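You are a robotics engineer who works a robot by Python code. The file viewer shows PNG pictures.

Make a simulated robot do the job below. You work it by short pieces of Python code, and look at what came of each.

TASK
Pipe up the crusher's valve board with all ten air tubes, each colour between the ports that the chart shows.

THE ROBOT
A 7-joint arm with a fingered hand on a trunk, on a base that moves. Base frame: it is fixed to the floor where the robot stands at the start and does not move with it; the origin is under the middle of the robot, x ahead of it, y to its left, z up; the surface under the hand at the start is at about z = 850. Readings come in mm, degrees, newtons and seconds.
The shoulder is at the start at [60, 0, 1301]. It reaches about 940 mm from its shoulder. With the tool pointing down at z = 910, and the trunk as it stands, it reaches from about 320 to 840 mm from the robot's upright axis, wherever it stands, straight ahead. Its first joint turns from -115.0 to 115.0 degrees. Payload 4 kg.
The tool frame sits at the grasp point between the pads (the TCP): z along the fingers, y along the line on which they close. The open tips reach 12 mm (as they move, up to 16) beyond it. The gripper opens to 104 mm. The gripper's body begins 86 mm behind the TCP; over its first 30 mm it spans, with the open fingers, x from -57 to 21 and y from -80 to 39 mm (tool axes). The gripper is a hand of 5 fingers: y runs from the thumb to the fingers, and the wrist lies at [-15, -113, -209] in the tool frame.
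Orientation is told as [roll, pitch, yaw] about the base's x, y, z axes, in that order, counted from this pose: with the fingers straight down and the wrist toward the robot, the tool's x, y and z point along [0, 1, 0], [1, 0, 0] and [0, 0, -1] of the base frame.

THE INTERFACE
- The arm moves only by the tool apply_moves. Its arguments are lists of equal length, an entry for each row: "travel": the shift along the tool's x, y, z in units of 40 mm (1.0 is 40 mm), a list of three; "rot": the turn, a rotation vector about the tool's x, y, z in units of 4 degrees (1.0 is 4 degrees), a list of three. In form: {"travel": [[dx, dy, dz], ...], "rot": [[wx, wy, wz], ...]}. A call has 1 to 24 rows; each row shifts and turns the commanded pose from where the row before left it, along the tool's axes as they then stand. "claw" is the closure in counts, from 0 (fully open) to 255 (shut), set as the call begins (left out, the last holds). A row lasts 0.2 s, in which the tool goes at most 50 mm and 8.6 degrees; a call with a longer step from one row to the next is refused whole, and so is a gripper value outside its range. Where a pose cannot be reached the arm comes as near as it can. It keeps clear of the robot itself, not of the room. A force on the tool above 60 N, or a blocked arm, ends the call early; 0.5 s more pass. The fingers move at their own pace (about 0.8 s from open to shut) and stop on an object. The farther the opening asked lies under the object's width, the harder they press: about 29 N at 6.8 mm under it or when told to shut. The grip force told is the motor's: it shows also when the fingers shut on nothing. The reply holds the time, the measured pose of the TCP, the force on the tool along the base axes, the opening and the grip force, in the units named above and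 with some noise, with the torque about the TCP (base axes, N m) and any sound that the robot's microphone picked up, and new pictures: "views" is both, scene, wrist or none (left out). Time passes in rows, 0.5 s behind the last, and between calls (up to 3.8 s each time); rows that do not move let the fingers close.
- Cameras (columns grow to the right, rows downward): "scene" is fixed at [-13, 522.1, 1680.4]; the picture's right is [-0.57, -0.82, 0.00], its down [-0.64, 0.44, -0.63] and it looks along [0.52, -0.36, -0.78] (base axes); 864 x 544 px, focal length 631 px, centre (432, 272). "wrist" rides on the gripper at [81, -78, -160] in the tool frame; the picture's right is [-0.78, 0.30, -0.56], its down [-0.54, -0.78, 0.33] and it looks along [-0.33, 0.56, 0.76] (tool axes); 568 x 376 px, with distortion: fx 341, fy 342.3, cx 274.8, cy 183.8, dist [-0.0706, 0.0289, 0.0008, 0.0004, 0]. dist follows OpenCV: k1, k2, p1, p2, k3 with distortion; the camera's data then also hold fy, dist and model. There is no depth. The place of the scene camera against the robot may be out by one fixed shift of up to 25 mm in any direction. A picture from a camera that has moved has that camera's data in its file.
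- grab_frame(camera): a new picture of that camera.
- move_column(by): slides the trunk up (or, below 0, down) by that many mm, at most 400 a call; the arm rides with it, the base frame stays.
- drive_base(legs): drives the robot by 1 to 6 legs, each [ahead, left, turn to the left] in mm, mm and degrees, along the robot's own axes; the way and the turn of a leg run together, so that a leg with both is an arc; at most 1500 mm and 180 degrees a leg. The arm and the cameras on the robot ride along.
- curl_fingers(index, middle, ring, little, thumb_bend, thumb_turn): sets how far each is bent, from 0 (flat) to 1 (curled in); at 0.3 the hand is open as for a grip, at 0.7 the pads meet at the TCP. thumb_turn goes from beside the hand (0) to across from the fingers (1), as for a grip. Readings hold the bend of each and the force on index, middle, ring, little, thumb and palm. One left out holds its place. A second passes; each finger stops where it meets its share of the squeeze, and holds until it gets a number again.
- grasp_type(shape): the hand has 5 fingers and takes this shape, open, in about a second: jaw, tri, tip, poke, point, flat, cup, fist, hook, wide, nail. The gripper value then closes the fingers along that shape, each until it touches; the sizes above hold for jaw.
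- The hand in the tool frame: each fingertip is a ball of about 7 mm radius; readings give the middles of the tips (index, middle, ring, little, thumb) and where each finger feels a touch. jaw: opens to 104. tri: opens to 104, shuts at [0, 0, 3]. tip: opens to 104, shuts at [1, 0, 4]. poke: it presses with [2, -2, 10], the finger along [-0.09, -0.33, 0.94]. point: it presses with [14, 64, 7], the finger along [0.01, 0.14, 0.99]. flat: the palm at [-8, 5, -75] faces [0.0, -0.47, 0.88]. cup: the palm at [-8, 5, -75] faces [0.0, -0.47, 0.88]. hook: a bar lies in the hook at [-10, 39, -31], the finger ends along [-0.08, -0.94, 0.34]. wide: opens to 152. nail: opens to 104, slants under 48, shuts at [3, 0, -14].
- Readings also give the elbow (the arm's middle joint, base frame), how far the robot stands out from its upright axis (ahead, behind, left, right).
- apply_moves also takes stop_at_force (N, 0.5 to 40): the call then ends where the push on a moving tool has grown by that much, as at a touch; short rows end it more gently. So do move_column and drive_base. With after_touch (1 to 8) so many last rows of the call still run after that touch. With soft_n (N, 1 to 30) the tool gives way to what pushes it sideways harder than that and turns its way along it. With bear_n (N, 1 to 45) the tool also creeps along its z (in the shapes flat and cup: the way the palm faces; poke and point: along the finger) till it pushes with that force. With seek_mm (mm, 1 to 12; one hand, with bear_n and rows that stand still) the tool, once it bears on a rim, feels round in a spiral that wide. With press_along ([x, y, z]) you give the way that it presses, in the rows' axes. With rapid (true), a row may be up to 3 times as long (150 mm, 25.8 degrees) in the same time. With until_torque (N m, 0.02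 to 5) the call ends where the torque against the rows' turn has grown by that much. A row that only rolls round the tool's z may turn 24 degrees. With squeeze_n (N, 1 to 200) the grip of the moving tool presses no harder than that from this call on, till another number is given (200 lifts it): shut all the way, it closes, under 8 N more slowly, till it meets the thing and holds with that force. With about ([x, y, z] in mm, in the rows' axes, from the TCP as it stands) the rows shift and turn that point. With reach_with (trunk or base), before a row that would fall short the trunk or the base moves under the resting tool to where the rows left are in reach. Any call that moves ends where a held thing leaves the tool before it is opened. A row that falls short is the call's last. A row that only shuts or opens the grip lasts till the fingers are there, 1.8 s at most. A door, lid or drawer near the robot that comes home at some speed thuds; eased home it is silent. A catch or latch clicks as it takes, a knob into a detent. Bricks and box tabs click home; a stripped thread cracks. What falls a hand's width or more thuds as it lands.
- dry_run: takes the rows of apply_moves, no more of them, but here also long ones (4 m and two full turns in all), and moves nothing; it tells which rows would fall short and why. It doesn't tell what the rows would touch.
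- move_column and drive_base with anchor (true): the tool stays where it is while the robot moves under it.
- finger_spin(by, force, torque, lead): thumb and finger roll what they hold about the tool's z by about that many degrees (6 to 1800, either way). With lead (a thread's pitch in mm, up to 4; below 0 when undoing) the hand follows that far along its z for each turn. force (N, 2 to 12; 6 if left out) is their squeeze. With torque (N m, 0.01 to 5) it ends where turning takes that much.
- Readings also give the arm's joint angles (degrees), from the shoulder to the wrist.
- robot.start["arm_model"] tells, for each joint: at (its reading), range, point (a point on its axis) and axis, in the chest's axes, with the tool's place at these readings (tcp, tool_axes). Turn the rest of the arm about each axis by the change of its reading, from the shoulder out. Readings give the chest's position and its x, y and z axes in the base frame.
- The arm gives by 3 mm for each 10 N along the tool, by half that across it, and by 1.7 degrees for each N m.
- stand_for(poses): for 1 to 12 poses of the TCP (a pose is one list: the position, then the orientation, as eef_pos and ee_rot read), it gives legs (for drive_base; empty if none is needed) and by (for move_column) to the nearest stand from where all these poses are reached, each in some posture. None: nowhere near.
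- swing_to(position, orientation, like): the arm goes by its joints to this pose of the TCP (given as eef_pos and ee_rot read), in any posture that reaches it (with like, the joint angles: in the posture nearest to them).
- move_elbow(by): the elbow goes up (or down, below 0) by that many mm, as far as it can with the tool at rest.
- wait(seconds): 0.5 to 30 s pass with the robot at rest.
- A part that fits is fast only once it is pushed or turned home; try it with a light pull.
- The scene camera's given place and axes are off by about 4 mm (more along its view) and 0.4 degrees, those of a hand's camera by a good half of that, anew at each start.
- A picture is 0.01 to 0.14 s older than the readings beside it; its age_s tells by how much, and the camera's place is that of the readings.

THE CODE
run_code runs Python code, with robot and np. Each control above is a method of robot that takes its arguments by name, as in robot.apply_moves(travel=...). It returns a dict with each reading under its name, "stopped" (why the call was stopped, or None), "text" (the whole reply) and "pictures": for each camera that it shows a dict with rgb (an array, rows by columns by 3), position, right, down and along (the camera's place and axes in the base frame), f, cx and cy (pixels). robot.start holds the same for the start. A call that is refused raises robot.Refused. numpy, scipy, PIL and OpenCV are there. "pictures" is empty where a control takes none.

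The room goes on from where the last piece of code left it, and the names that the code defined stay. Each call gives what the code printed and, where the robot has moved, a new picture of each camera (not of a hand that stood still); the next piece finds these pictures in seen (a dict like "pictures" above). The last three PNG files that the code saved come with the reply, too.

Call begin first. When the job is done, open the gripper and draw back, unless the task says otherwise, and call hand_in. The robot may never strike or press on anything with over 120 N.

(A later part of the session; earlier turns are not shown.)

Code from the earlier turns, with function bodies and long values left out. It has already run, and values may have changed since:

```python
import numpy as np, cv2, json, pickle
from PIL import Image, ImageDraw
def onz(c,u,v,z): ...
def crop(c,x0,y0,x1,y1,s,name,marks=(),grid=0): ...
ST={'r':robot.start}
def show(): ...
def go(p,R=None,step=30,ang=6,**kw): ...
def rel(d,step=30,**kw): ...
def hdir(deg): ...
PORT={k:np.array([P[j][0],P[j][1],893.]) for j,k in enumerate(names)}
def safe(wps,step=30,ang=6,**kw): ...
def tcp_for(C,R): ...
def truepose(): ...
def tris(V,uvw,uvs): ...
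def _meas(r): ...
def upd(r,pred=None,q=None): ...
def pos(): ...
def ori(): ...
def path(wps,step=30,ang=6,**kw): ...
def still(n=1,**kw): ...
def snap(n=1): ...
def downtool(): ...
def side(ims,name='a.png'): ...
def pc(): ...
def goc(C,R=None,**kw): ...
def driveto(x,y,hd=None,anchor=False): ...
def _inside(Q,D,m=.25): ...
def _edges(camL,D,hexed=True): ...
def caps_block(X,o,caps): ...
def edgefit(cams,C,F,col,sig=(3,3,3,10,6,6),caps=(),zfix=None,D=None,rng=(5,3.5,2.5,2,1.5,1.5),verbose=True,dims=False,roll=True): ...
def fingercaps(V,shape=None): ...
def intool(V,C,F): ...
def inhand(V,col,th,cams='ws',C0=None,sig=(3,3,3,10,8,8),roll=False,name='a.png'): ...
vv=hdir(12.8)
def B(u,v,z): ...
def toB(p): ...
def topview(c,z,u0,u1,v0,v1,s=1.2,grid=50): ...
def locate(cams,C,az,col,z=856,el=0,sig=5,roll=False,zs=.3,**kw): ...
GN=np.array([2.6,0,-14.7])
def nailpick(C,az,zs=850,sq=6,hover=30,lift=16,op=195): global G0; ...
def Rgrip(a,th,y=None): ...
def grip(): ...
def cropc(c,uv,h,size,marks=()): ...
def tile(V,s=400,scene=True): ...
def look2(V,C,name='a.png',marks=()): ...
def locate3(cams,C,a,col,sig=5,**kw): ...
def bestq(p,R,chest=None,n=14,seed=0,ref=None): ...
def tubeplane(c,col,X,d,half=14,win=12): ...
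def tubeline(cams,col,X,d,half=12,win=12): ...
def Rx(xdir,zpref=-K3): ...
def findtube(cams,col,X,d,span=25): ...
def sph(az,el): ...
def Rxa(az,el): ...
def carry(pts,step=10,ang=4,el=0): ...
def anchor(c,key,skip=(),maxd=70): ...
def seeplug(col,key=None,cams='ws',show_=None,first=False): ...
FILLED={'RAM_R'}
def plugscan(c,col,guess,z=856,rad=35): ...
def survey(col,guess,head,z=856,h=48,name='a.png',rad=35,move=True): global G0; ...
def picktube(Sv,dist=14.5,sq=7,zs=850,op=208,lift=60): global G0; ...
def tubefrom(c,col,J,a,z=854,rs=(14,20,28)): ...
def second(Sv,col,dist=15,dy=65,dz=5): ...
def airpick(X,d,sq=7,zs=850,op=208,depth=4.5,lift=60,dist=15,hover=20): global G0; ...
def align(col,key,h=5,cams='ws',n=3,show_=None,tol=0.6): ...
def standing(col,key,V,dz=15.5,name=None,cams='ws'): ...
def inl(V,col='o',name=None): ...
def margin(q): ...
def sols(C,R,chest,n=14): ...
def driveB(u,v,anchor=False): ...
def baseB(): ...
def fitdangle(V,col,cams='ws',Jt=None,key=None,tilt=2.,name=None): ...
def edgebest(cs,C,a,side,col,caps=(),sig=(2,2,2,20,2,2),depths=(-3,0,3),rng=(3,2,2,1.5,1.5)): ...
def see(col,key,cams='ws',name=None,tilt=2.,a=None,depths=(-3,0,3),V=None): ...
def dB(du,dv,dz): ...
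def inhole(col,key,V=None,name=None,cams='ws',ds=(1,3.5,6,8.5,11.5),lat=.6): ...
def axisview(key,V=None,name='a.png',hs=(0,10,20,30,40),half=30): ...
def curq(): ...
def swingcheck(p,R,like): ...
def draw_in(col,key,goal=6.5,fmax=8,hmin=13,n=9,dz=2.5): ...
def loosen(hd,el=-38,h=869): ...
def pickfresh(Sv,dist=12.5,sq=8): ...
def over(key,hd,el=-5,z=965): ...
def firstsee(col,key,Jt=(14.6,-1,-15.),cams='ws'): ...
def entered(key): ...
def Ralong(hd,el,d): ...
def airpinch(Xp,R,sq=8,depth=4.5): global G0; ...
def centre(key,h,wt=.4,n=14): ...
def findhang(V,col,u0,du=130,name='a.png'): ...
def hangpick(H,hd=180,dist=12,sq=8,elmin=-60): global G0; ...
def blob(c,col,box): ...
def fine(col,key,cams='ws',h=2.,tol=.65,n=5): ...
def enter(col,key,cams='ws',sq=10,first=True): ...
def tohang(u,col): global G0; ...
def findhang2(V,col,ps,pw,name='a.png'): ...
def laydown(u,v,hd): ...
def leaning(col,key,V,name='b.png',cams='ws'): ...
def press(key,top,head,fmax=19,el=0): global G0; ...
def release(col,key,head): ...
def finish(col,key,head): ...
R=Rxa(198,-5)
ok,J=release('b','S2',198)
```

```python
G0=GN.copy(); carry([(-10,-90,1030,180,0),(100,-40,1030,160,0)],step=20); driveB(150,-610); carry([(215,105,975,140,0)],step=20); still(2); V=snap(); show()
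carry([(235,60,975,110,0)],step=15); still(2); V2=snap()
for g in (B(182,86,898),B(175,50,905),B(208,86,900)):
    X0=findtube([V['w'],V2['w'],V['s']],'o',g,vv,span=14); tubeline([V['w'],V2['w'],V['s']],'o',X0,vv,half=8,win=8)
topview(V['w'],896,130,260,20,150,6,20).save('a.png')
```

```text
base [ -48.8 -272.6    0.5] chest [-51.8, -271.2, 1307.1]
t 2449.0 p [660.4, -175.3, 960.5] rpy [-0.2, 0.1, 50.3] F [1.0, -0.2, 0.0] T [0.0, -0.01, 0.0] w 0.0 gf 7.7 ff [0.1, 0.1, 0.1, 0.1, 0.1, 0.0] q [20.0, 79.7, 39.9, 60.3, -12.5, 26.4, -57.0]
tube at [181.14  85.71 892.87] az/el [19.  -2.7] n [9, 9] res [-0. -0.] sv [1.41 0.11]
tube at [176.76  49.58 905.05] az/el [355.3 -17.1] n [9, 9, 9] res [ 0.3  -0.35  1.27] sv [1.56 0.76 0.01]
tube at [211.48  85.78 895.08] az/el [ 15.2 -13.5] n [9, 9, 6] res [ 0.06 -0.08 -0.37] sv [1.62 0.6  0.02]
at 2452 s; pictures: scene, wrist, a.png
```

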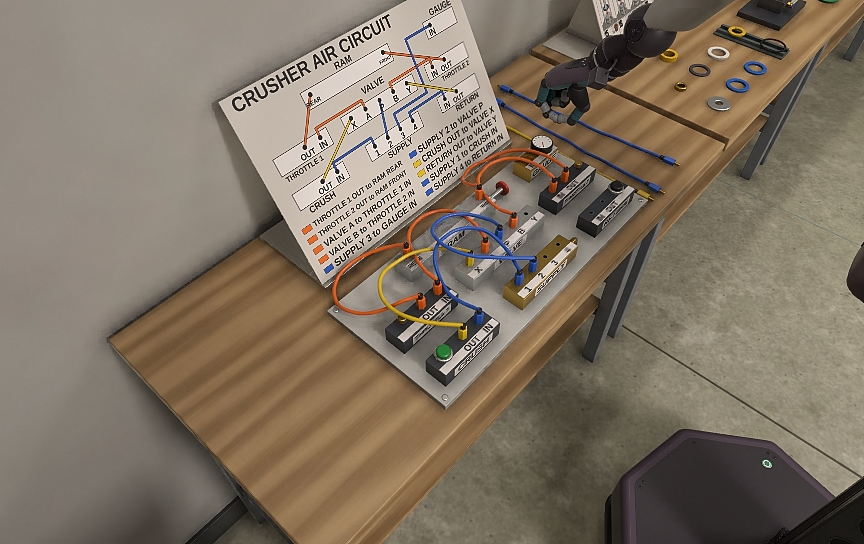

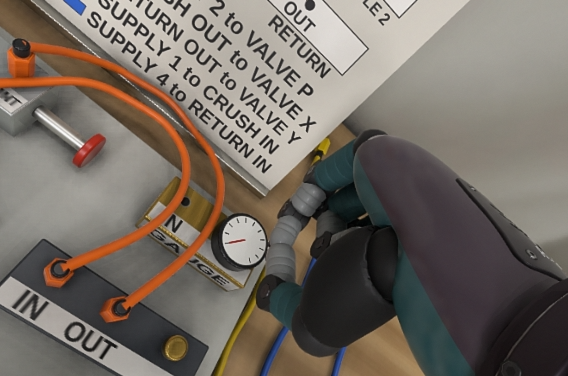

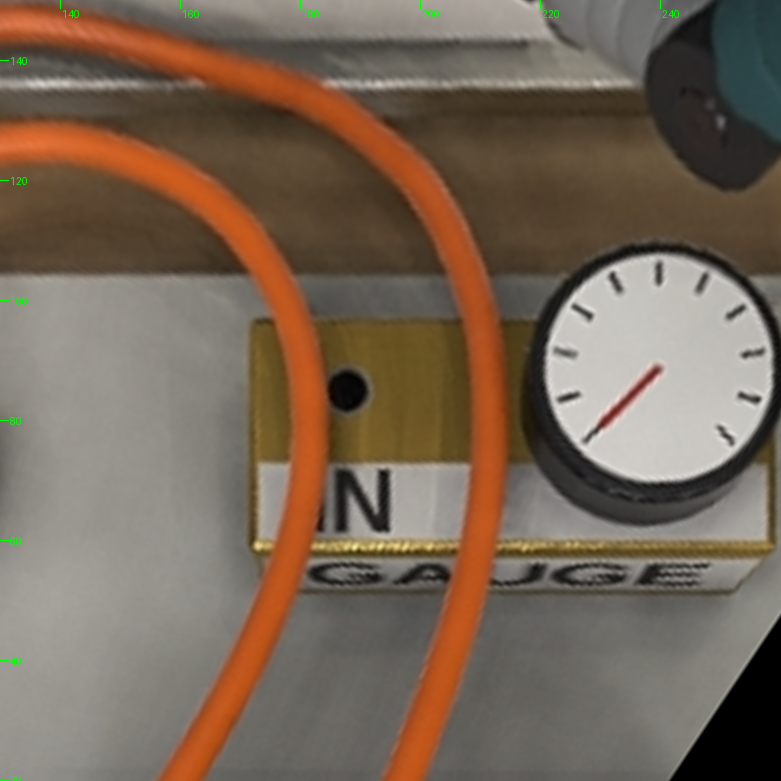

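```python
t=np.array(ST['r']['fingertips']); G0=(t[0]+t[4])/2; R=Rxa(103,0)
goc(B(195,84,935),R,step=12); r=go(tcp_for(B(195,84,903),R),R,step=2,stop_at_force=3); print(toB(pc()),r['contact_force'])
r=go(tcp_for(B(160,86,903),R),R,step=2.5,stop_at_force=5); print(toB(pc()),r['contact_force'])
r=rel([0,0,-7],step=2,stop_at_force=4); print(toB(pc()),r['contact_force']); still(3)
rel([0,0,45],step=6); carry([(215,105,975,125,0)],step=15); still(3); V=snap(); topview(V['w'],896,130,260,20,150,6,20).save('a.png')
```

```text
[196.09  83.53 902.71] [-1.1, 1.4, 0.9]
[160.12  85.56 902.63] [0.5, -0.8, 0.0]
[160.68  85.95 895.93] [0.2, 0.0, -0.2]
at 2468 s; pictures: scene, wrist, a.png
```

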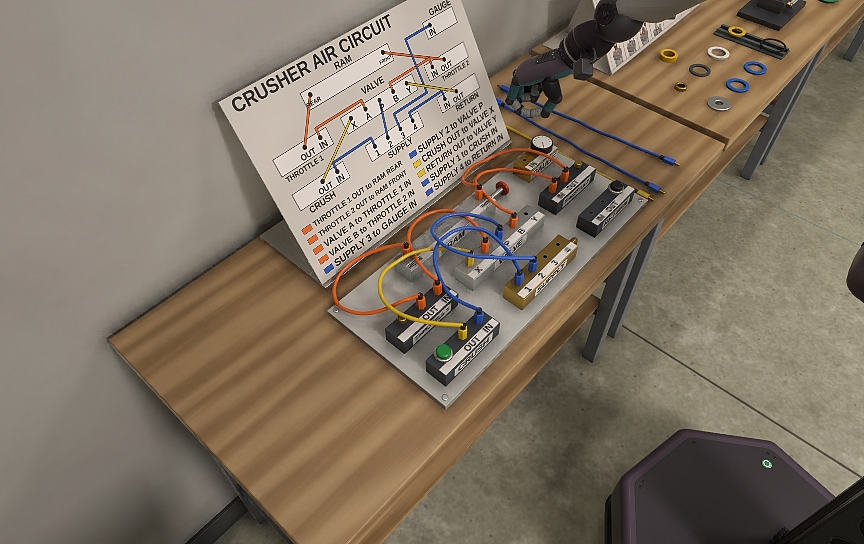

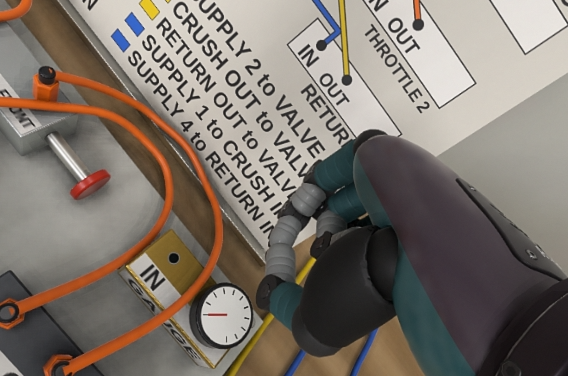

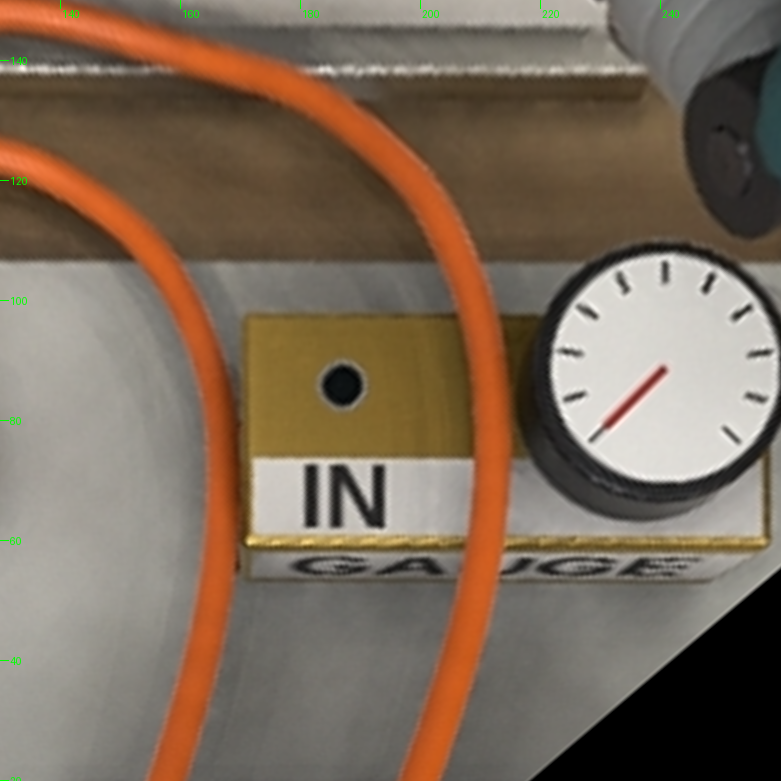

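```python
G0=GN.copy(); carry([(260,20,1020,150,0),(320,-80,980,190,0)],step=22); still(1,claw=205,squeeze_n=200); driveB(170,-600)
print(toB(onz(V['s'],652,187,856)),toB(onz(V['s'],644,194,856)))
Sv=survey('b',B(322,-118,856),193,rad=25); show(); print([toB(t).round(1) for t in Sv['tp']]); topview(Sv['V']['w'],856,250,370,-165,-40,6,20).save('b.png')
```

```text
base [ -44.2 -286.9    0.6] chest [-39.8, -285.6, 1306.9]
[ 321.28 -115.89  856.  ] [ 294.65 -114.42  856.  ]
score 90 plug [ 321.61 -118.34  855.99] az [189.4  -0.5] joint [322.71 -99.87 856.14] tube heading 193 fold -3
t 2476.2 p [498.0, -329.7, 889.6] rpy [0.1, -0.3, 103.2] F [0.4, 0.0, -0.3] T [-0.01, 0.0, 0.0] w 19.5 gf 0.1 ff [0.0, 0.0, 0.0, 0.0, 0.0, 0.1] q [43.5, 89.1, 48.4, 67.9, -25.5, 58.3, -111.8]
[array([322.8, -85.9, 854.5]), array([323.2, -79.9, 854.5]), array([322.8, -71.9, 854.5])]
at 2476 s; pictures: scene, wrist, a.png, b.png
```

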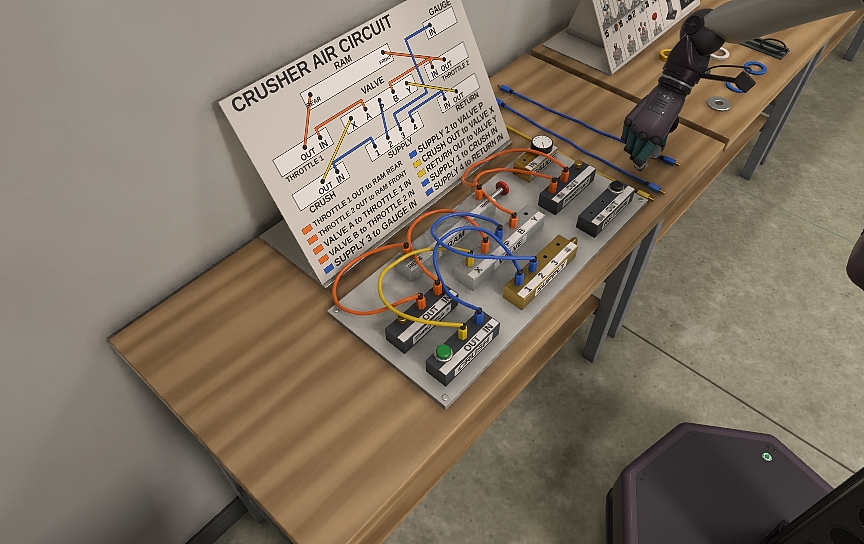

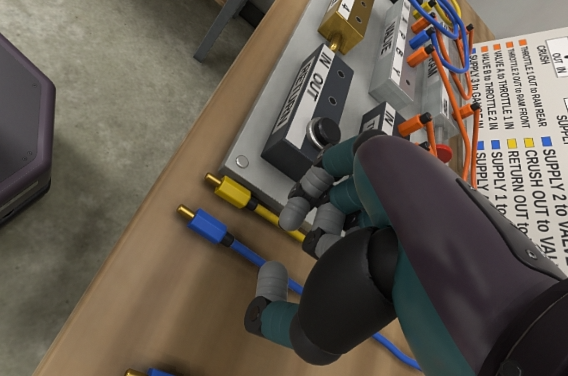

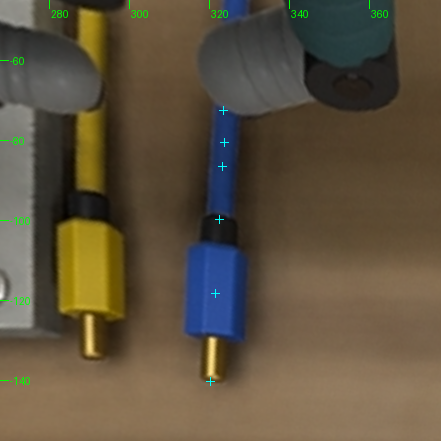

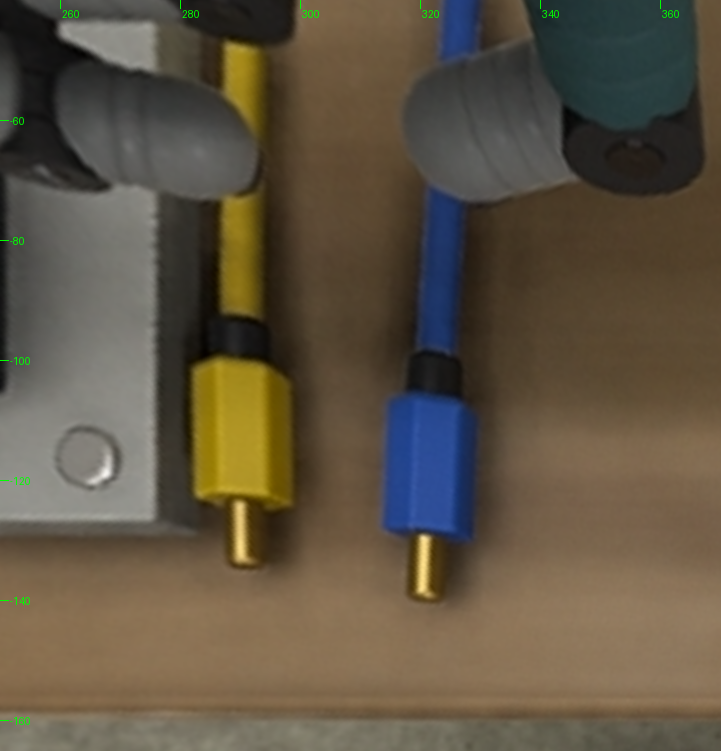

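```python
picktube(Sv,dist=13,sq=9,lift=14); grip(); carry([(352,-80,880,193,0)],step=8); loosen(193,el=-44,h=865); still(4); grip(); V=snap(); crop(V['w'],180,170,340,300,4,'a.png'); show()
```

```text
STOPPED: stopped in row 7: the force on the tool changed by as much as was asked; the commanded pose now lies on the ro
w 18.6 gf 0.2 ff [2.6, 0.0] tips [  3.3  16.6 -14. ] [  2.7 -16.9 -14.8] z [860.2 861. ] F [-0.6, -2.3, 3.6] touch [[-1.1, 39.2, -21.4]]
w 0.0 gf 9.3 ff [0.1, 0.0] tips [  4.    5.8 -12.9] [  2.4  -8.5 -14.7] z [858.9 860.7] F [-0.6, 0.0, 3.3] touch None
w 0.0 gf 8.8 ff [0.0, 0.0] tips [  4.    5.8 -12.9] [  2.4  -8.5 -14.7] z [867.3 869.1] F [0.3, -0.1, 0.0] touch None
w 0.0 gf 9.3 ff [0.0, 0.1] tips [  4.    5.8 -12.9] [  2.4  -8.5 -14.7] z [881.2 883. ] F [0.1, -0.2, -0.2] touch None
w 0.0 gf 9.2 ff [0.0, 0.1] tips [  4.    5.8 -12.9] [  2.4  -8.5 -14.7] z [865.5 867.9] F [0.3, 1.0, 0.6] touch None
w 0.0 gf 8.9 ff [0.1, 0.0] tips [  4.    5.8 -12.9] [  2.4  -8.5 -14.7] z [910.9 913.2] F [-0.2, -0.1, 0.1] touch None
t 2497.9 p [519.6, -346.5, 904.8] rpy [-44.1, -0.1, 103.1] F [0.5, 0.1, 0.0] T [0.01, 0.05, 0.0] w 0.0 gf 8.9 ff [0.0, 0.0, 0.0, 0.0, 0.0, 0.0] q [70.9, 101.4, 60.5, 87.8, -31.9, 31.5, -148.1]
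at 2498 s; pictures: scene, wrist, a.png
```

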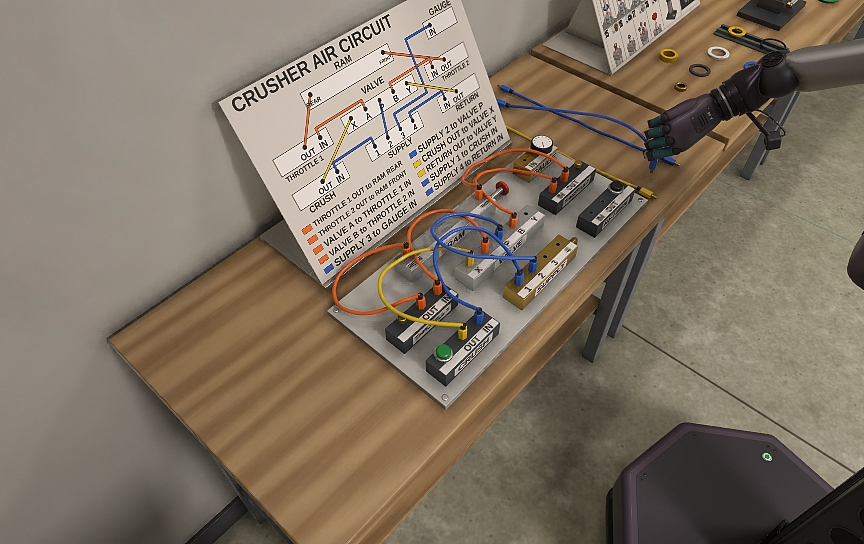

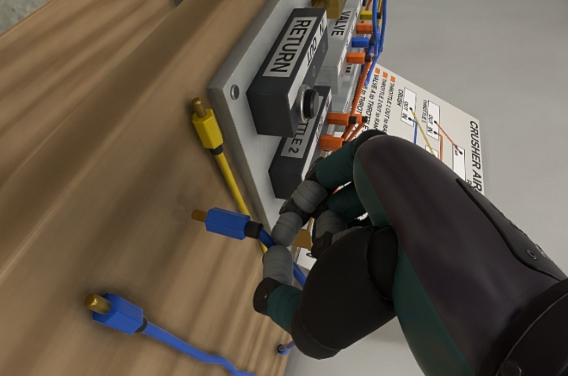

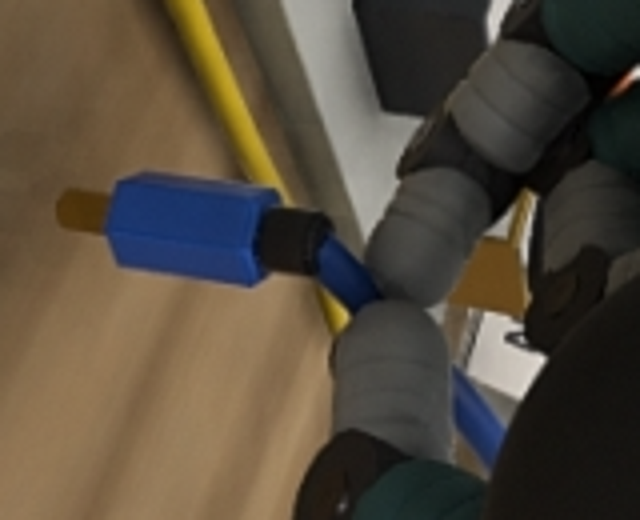

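```python
laydown(346,-75,193); Sv=survey('b',B(346,-106,856),193,rad=22); picktube(Sv,dist=12.5,sq=8,lift=55); still(8); grip(); V=snap(); crop(V['w'],180,170,340,300,4,'b.png');
```

```text
score 92 plug [ 345.53 -108.02  855.99] az [195.7  -1.4] joint [344.59 -89.55 856.45] tube heading 186 fold 10
STOPPED: stopped in row 8: the force on the tool changed by as much as was asked; the commanded pose now lies on the ro
w 19.5 gf 0.1 ff [2.5, 0.0] tips [  3.5  17.4 -14.5] [  3.1 -17.6 -14.9] z [858.  858.4] F [0.6, 0.4, 3.2] touch [[6.6, 13.5, -8.1]]
w 0.4 gf 7.9 ff [2.0, 0.0] tips [  3.5   6.5 -12.5] [  2.8 -10.8 -14.8] z [856.6 858.9] F [-0.3, 1.0, 1.5] touch [[6.3, 9.0, -6.3]]
w 0.1 gf 8.6 ff [0.0, 0.0] tips [  3.5   6.5 -12.5] [  2.8 -10.8 -14.8] z [865.6 867.8] F [0.7, -0.1, -0.5] touch None
w 0.1 gf 8.3 ff [0.1, 0.1] tips [  3.5   6.5 -12.5] [  2.8 -10.8 -14.8] z [920.6 922.9] F [-0.4, 0.0, -0.6] touch None
at 2531 s; pictures: scene, wrist, a.png, b.png
```

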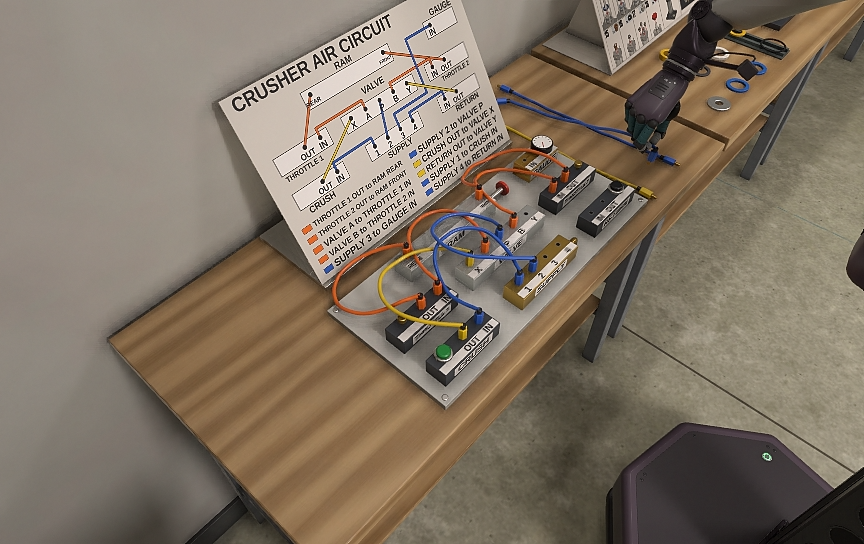

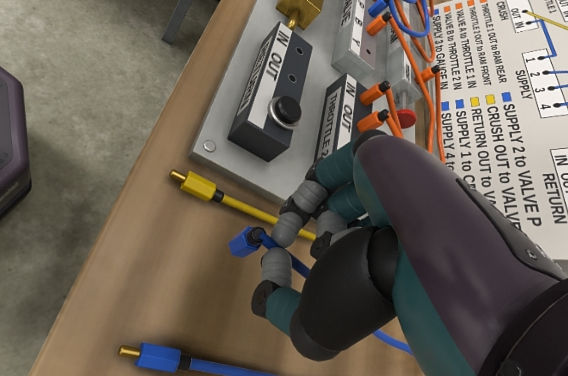

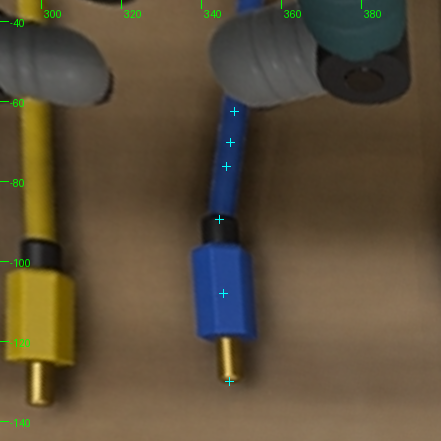

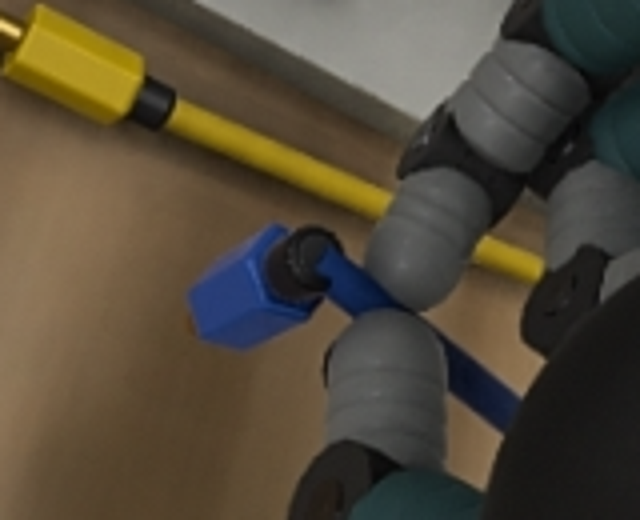

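```python
carry([(346,-105,1000,192,-10),(346,-150,1120,193,-10),(346,-190,1230,193,-10)],step=14); still(2); grip()
driveB(170,-650); carry([(280,-275,1170,175,-10),(190,-270,1080,150,-5)],step=14); still(2); grip()
carry([(180,-240,1010,135,-5),(180,-100,1000,128,-5),(190,20,985,126,-5),over('G',126)],step=9); firstsee('b','G',(16,-1,-17))
```

```text
w 0.0 gf 7.7 ff [0.0, 0.0] tips [  3.5   6.5 -12.5] [  2.6  -9.2 -15. ] z [1230.9 1233.6] F [0.3, 0.4, -0.6] touch None
base [ -84.8 -297.     0.3] chest [-83.8, -297.4, 1315.9]
w 0.0 gf 8.3 ff [0.1, 0.0] tips [  3.5   6.5 -12.5] [  3.4 -10.6 -13.2] z [1082.4 1083. ] F [0.2, -1.3, 0.5] touch None
anchor [-0.49  0.77  0.  ]
score 120 Jt [ 14.57  -0.48 -18.64] az/el [279.6 -87.4] tip-port(uvz) [ 0.29  0.51 40.16] joint [-1.57  0.61 80.41]
score 122 Jt [ 14.2   0.  -17.4] az/el [131. -90.] tip [-1.4  1.2 38.9] joint [-1.3  1.3 79.2] F [-0.6, 0.1, -0.6] anch [-0.5  0.8]
w 0.0 gf 7.9 ff [0.0, 0.0] tips [  4.3   5.6 -13.4] [  3.4 -10.6 -13.2] z [969.1 969. ] F [-0.6, 0.1, -0.6] touch None
q [-1.6, 73.2, 8.8, 63.0, 37.9, 12.7, -70.7]
at 2566 s; pictures: scene, wrist, a.png
```

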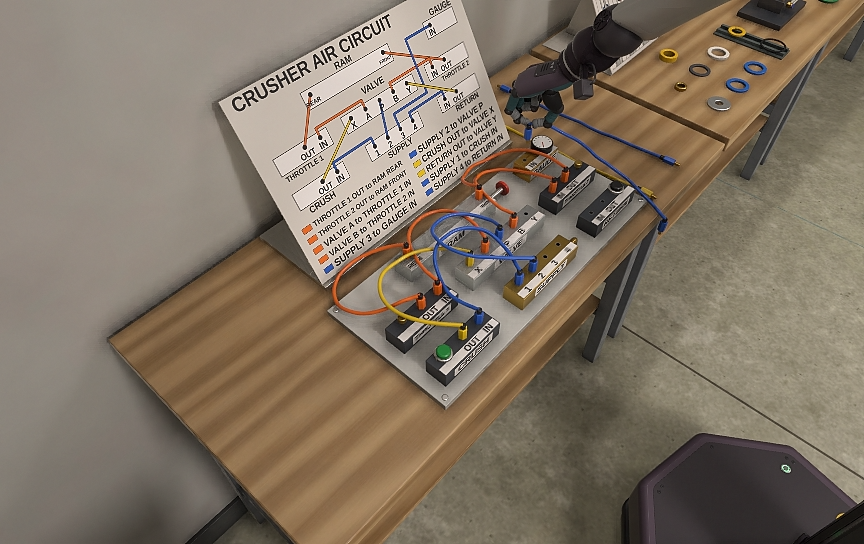

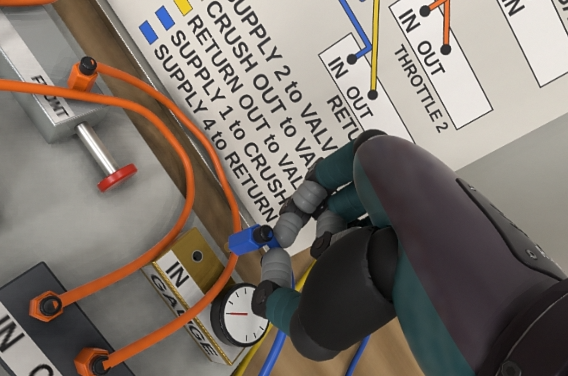

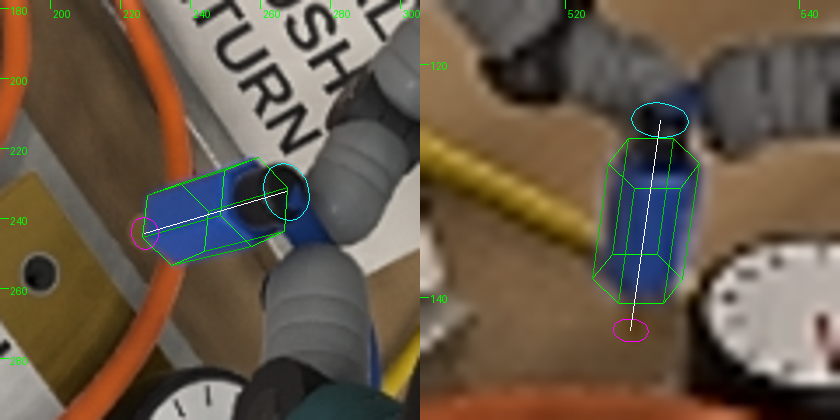

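```python
enter('b','G',sq=10)
if entered('G'): draw_in('b','G',n=10,hmin=18,fmax=7.5,goal=6.8); V=axisview('G'); grip()
```

```text
score 123 Jt [ 14.7  -0.5 -18.8] az/el [  2. -90.] tip [-1.7  0.6 40.3] joint [-1.7  0.5 80.6] F [0.3, -0.2, 0.9] anch [-0.5  0.7]
score 120 Jt [ 16.   -0.8 -20. ] az/el [225. -88.] tip [ 1.7 -1.8  5.4] joint [ 0.9 -0.5 45.7] F [0.6, -0.2, 0.0] anch [ 0.6 -0.2]
score 121 Jt [ 16.3  -1.3 -19.9] az/el [314. -90.] tip [-0.8  0.1  2. ] joint [-1.1 -0.1 42.3] F [-0.2, 0.4, -0.4] anch None
score 123 Jt [ 16.2  -1.1 -19.6] az/el [306. -90.] tip [-0.3  0.1  1.8] joint [-0.6 -0.  42.1] F [0.9, -0.1, 0.1] anch None
anchor None
in hole: scores [(115, np.float64(1.9)), (115, np.float64(2.3)), (116, np.float64(2.7))] tip [ 1.6  0.3 -2.7] joint [-0.5  0.9 37.5] el -87 Jt [ 15.6  -0.5 -20. ] F [-0.2, 0.2, 2.6]
pinch [12.4  6.3 29.4]
in hole: scores [(115, np.float64(3.4)), (116, np.float64(4.3)), (116, np.float64(4.9))] tip [ 1.1  0.2 -4.2] joint [ 0.3 -0.2 36. ] el -89 Jt [ 15.1   0.  -19.9] F [0.1, -0.3, 2.9]
   pinch [12.8  5.3 27.1] w 0.4
in hole: scores [(118, np.float64(3.8)), (117, np.float64(4.1)), (97, np.float64(5.8))] tip [ 1.2 -0.1 -3.8] joint [-0.9  0.8 36.4] el -87 Jt [ 15.9  -0.8 -22.9] F [0.5, -0.2, 5.5]
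   pinch [12.5  5.8 24.8] w 0.9
in hole: scores [(108, np.float64(3.7)), (112, np.float64(4.4)), (110, np.float64(4.9))] tip [-0.4  0.6 -4.4] joint [-1.3 -0.4 35.9] el -88 Jt [ 16.3  -1.5 -24. ] F [0.3, 0.3, 5.4]
   pinch [12.8  5.5 22.7] w 1.1
in hole: scores [(119, np.float64(4.9)), (119, np.float64(5.2)), (119, np.float64(5.5))] tip [ 0.4  0.1 -4.9] joint [ 0.7  0.1 35.4] el -90 Jt [ 15.5  -0.8 -24.7] F [0.0, -0.1, 6.4]
   pinch [13.8  5.8 20.8] w 1.6
in hole: scores [(121, np.float64(4.4)), (121, np.float64(4.6)), (93, np.float64(6.7))] tip [ 0.3  0.5 -4.6] joint [ 0.9  0.3 35.7] el -89 Jt [ 15.8  -1.2 -26.2] F [0.8, 1.2, 7.8]
   pinch [13.4  6.  19. ] w 2.0
anchor None
w 2.0 gf 10.1 ff [0.1, 0.0] tips [  3.7   5.4 -14.2] [  3.  -10.7 -15.3] z [915.6 916.7] F [1.1, 0.3, 9.0] touch None
at 2593 s; pictures: scene, wrist, b.png, a.png
```

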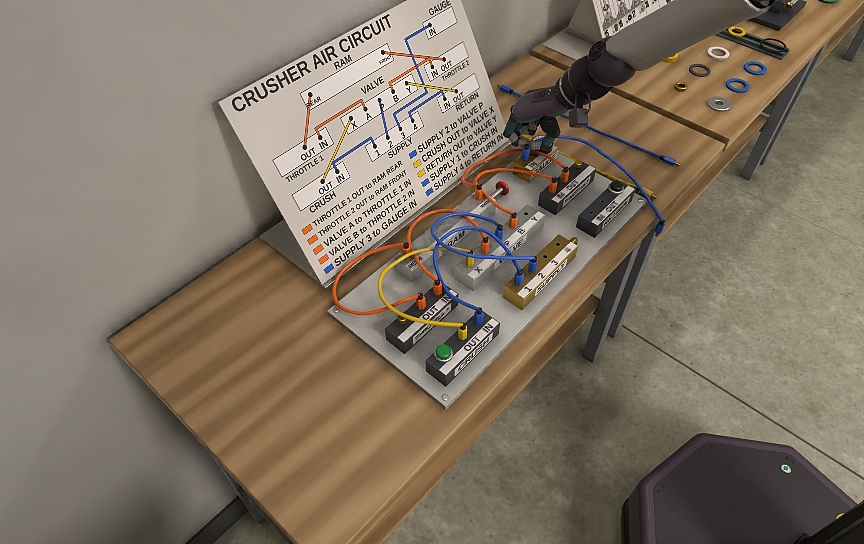

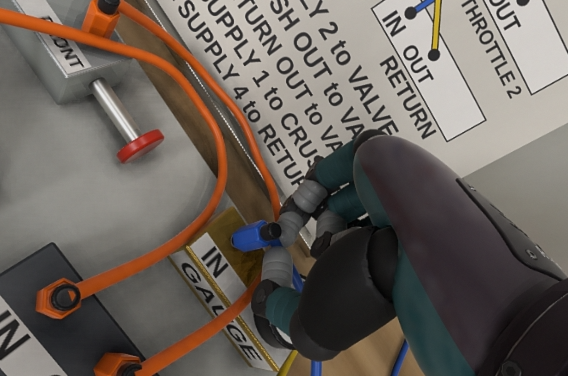

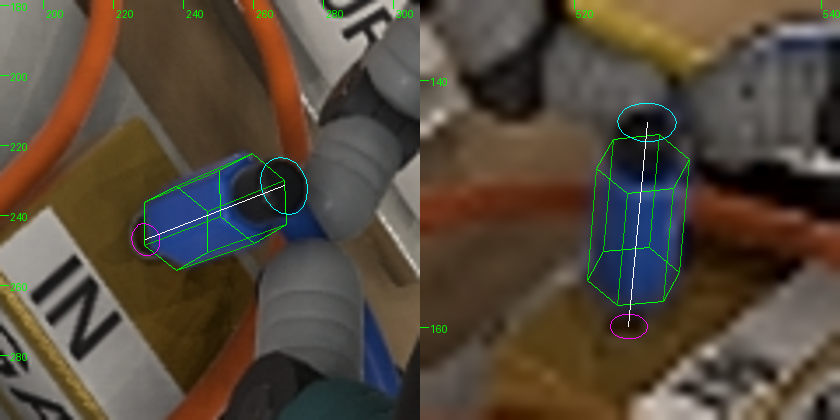

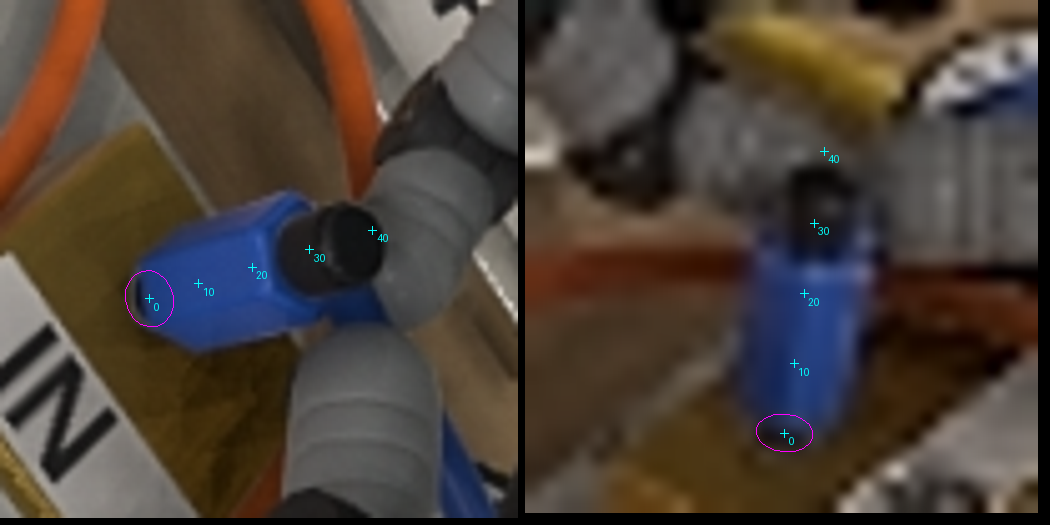

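```python
rel(hdir(126)*.5+[0,0,-1.5],step=.8); still(2); inhole('b','G',ds=(4,6,8)); grip()
finish('b','G',126); show()
```

```text
in hole: scores [(118, np.float64(6.0)), (121, np.float64(6.7)), (120, np.float64(7.0))] tip [ 0.9 -0.  -6.7] joint [ 1.6 -0.3 33.6] el -89 Jt [ 14.6  -0.6 -25.9] F [0.4, -0.5, 8.6]
w 2.6 gf 10.3 ff [0.5, 0.0] tips [  4.1   6.2 -14.9] [  3.5 -10.3 -15.9] z [915.2 916.2] F [0.4, -0.5, 8.6] touch [[9.8, 3.0, -15.1]]
lean: score 117 tip [-0.2 -0.2 -5.8] top [ 1.4  3.1 34.3] el -85
touch F [5.0, -4.9, 4.0] z 36.83953596892252
upright F [6.2, -6.4, 3.4]
F [-0.5, 0.9, 0.4] z 25.214126076099433
F [0.2, 2.9, 18.0] z 13.936263678383398
no snap heard
lean: score 38 tip [ 1.4  0.1 -7. ] top [-2.7 -3.8 32.9] el -82
['A', 'B', 'CI', 'CO', 'P', 'RAM_F', 'RAM_R', 'S1', 'S2', 'T1I', 'T1O', 'T2I', 'T2O', 'X']
t 2620.7 p [634.0, -148.2, 915.2] rpy [0.4, 0.3, 36.4] F [-0.7, -0.4, 0.4] T [0.03, -0.01, -0.02] w 0.4 gf 4.4 ff [0.1, 0.0, 0.1, 0.0, 0.1, 0.0] q [0.6, 79.6, 13.3, 58.6, 35.4, 14.8, -69.6]
at 2621 s; pictures: scene, wrist, a.png, b.png
```

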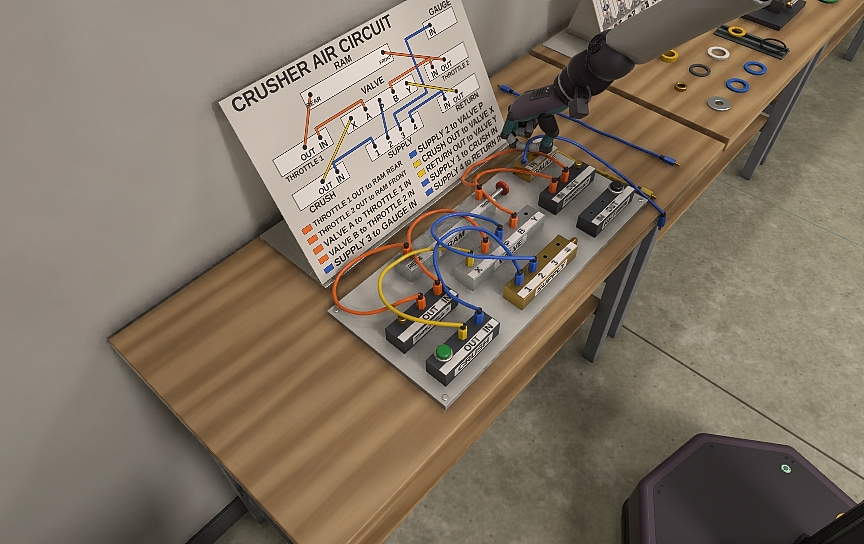

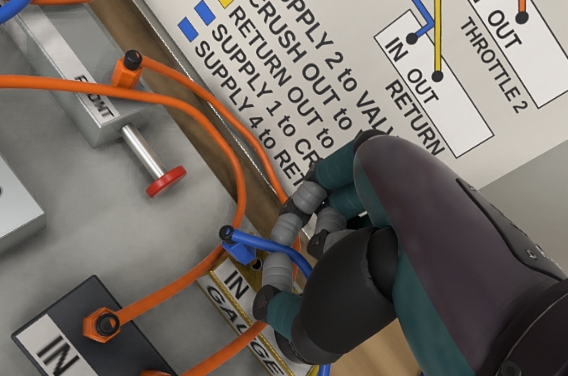

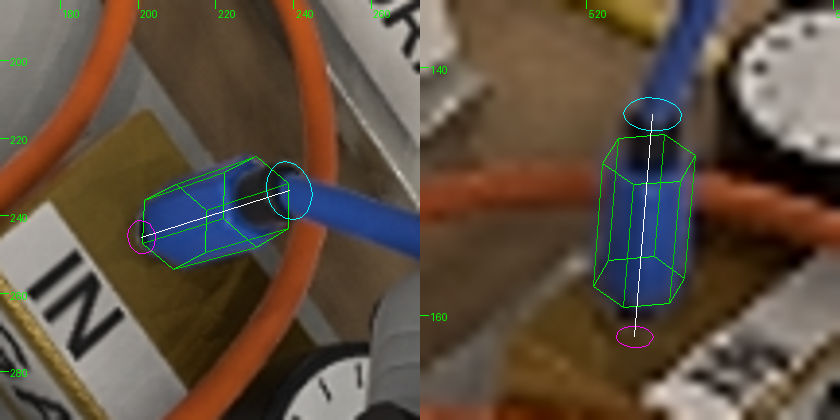

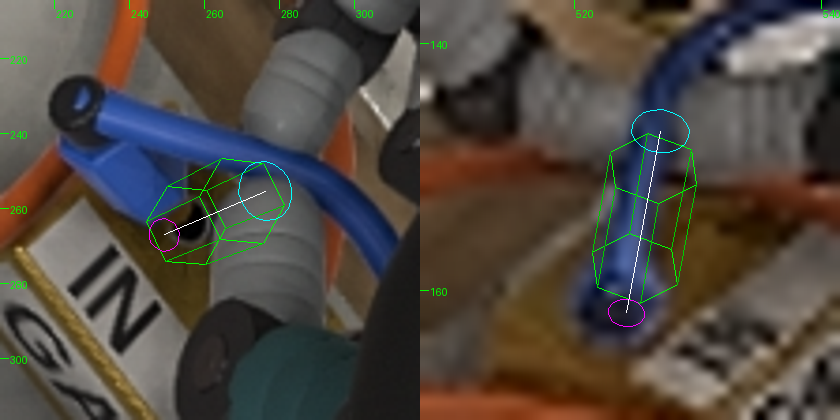

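```python
grip(); rel([0,0,12],step=3); still(6,claw=248,squeeze_n=200); grip(); V=snap(); I1=crop(V['w'],190,170,350,310,3.5,None); I2=crop(V['s'],500,105,570,175,7,None)
im=Image.new('RGB',(1060,490)); im.paste(I1,(0,0)); im.paste(I2,(565,0)); im.save('a.png')
```

```text
w 0.4 gf 4.4 ff [0.1, 0.1] tips [  4.3   5.1 -14. ] [  2.4 -12.3 -14.9] z [930.2 931.1] F [-0.7, -0.4, 0.4] touch None
w 4.9 gf 8.6 ff [0.0, 0.0] tips [  5.    8.2 -15.3] [  1.8  -8.7 -16.5] z [942.5 943.8] F [-0.4, 0.6, 0.7] touch None
at 2625 s; pictures: scene, wrist, a.png
```

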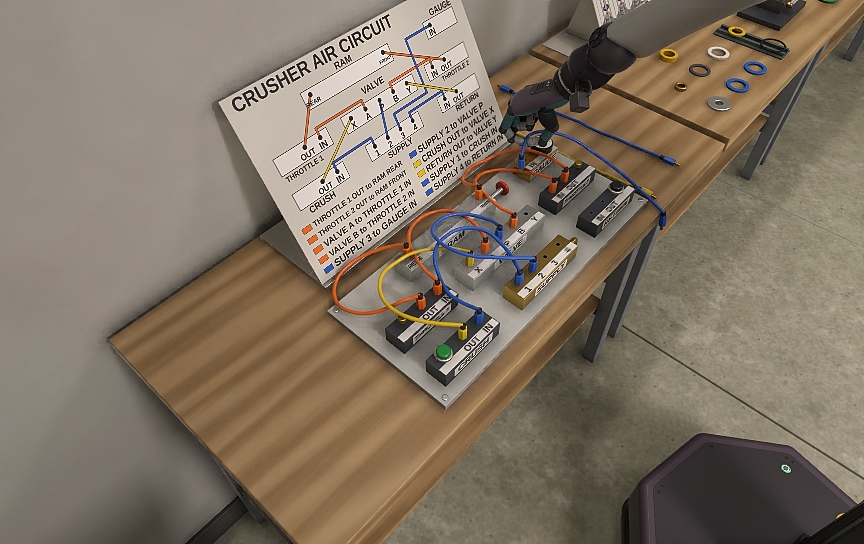

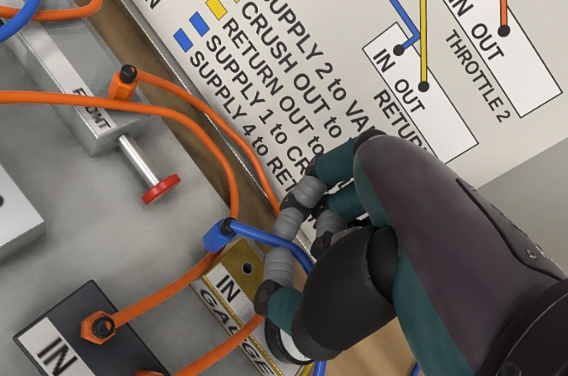

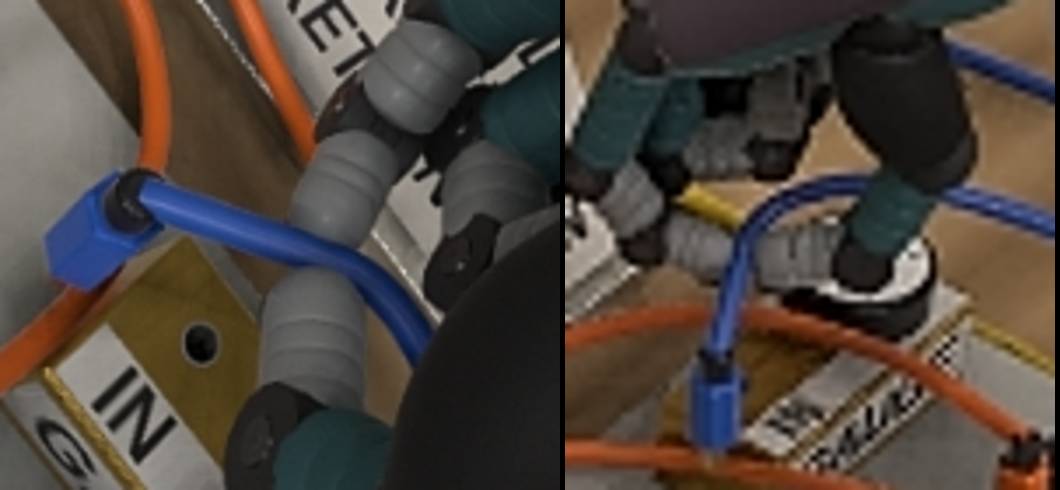

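```python
import inspect, os, glob
from PIL import Image
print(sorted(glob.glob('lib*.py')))
print(os.getcwd())
s=robot.grab_frame(camera='scene'); w=robot.grab_frame(camera='wrist')
print(w['text'][:1500])
names=[k for k,v in globals().items() if callable(v) and getattr(v,'__module__',None) in ('__main__',None,'builtins') and hasattr(v,'__code__')]
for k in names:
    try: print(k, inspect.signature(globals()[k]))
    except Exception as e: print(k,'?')
```

```text
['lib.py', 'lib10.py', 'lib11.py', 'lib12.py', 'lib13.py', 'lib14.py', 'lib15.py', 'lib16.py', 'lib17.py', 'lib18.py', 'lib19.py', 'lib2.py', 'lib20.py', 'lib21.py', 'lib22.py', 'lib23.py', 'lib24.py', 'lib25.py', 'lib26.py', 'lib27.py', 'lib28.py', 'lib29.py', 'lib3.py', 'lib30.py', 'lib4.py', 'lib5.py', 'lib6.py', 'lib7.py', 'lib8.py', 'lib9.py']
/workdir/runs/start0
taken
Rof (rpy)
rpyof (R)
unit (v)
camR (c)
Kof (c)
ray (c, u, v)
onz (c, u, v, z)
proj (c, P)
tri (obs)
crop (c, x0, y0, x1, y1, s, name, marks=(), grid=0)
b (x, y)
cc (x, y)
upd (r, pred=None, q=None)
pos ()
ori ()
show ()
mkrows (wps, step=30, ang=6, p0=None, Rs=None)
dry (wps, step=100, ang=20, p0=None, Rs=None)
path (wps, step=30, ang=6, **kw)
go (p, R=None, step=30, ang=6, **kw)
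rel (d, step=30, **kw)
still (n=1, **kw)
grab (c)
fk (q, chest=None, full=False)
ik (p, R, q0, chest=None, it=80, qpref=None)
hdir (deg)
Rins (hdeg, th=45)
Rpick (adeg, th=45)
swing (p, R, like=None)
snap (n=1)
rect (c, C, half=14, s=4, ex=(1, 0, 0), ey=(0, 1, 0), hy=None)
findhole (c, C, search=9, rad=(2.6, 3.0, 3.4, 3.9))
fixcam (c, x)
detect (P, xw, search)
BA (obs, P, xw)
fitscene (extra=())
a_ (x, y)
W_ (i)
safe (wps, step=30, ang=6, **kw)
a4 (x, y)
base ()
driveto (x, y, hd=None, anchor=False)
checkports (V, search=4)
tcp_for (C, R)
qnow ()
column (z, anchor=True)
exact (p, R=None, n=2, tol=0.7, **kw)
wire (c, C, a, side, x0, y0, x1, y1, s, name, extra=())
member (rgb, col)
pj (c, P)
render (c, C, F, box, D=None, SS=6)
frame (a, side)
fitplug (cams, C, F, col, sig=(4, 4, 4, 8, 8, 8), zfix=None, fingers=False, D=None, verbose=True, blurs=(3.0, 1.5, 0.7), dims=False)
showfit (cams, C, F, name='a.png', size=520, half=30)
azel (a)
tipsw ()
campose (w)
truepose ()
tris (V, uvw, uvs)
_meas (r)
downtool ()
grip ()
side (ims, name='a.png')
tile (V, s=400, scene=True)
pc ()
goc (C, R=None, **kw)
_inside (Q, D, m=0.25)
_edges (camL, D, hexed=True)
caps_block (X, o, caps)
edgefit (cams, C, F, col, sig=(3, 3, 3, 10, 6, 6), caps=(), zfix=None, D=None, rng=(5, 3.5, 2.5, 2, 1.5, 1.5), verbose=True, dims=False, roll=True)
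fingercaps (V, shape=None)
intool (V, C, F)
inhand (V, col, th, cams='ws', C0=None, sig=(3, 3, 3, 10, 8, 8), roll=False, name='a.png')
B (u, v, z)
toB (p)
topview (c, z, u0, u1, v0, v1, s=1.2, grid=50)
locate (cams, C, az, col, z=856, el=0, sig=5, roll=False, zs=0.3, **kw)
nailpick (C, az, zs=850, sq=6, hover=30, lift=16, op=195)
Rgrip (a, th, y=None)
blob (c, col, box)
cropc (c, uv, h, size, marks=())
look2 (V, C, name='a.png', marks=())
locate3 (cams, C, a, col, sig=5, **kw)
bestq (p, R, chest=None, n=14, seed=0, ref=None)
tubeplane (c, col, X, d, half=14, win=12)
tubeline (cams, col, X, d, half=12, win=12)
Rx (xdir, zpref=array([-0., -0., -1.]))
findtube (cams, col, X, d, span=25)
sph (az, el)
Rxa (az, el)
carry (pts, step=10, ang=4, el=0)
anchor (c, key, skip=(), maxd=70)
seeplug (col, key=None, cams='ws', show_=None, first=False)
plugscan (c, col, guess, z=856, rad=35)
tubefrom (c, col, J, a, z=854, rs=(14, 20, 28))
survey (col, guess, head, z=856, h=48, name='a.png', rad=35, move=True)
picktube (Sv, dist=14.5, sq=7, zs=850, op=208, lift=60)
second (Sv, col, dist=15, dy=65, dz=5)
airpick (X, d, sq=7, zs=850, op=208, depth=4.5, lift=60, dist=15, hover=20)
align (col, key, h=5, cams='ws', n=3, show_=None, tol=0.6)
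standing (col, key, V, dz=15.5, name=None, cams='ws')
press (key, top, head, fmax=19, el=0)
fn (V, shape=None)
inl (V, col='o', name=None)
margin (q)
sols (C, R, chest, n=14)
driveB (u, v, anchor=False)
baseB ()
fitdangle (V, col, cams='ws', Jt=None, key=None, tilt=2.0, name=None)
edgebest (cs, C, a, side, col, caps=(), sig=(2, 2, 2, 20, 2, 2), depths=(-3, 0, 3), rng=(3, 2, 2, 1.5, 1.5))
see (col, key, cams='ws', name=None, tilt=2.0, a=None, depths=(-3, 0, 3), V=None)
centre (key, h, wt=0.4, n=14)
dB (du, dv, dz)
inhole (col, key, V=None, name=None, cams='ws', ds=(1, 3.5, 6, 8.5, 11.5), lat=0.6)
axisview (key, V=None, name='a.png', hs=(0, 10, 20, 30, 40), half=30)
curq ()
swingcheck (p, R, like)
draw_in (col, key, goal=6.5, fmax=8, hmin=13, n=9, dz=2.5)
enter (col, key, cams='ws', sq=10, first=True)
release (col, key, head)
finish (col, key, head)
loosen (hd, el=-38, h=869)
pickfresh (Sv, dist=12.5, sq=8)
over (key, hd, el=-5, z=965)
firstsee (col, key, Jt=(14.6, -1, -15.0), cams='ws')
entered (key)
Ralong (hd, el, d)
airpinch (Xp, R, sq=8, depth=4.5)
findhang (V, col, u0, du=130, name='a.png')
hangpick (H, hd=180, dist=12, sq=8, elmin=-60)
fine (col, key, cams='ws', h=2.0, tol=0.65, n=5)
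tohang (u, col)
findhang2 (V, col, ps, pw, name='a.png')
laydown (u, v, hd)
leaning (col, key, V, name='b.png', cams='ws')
at 2629 s; pictures: none, as the robot has not moved
```

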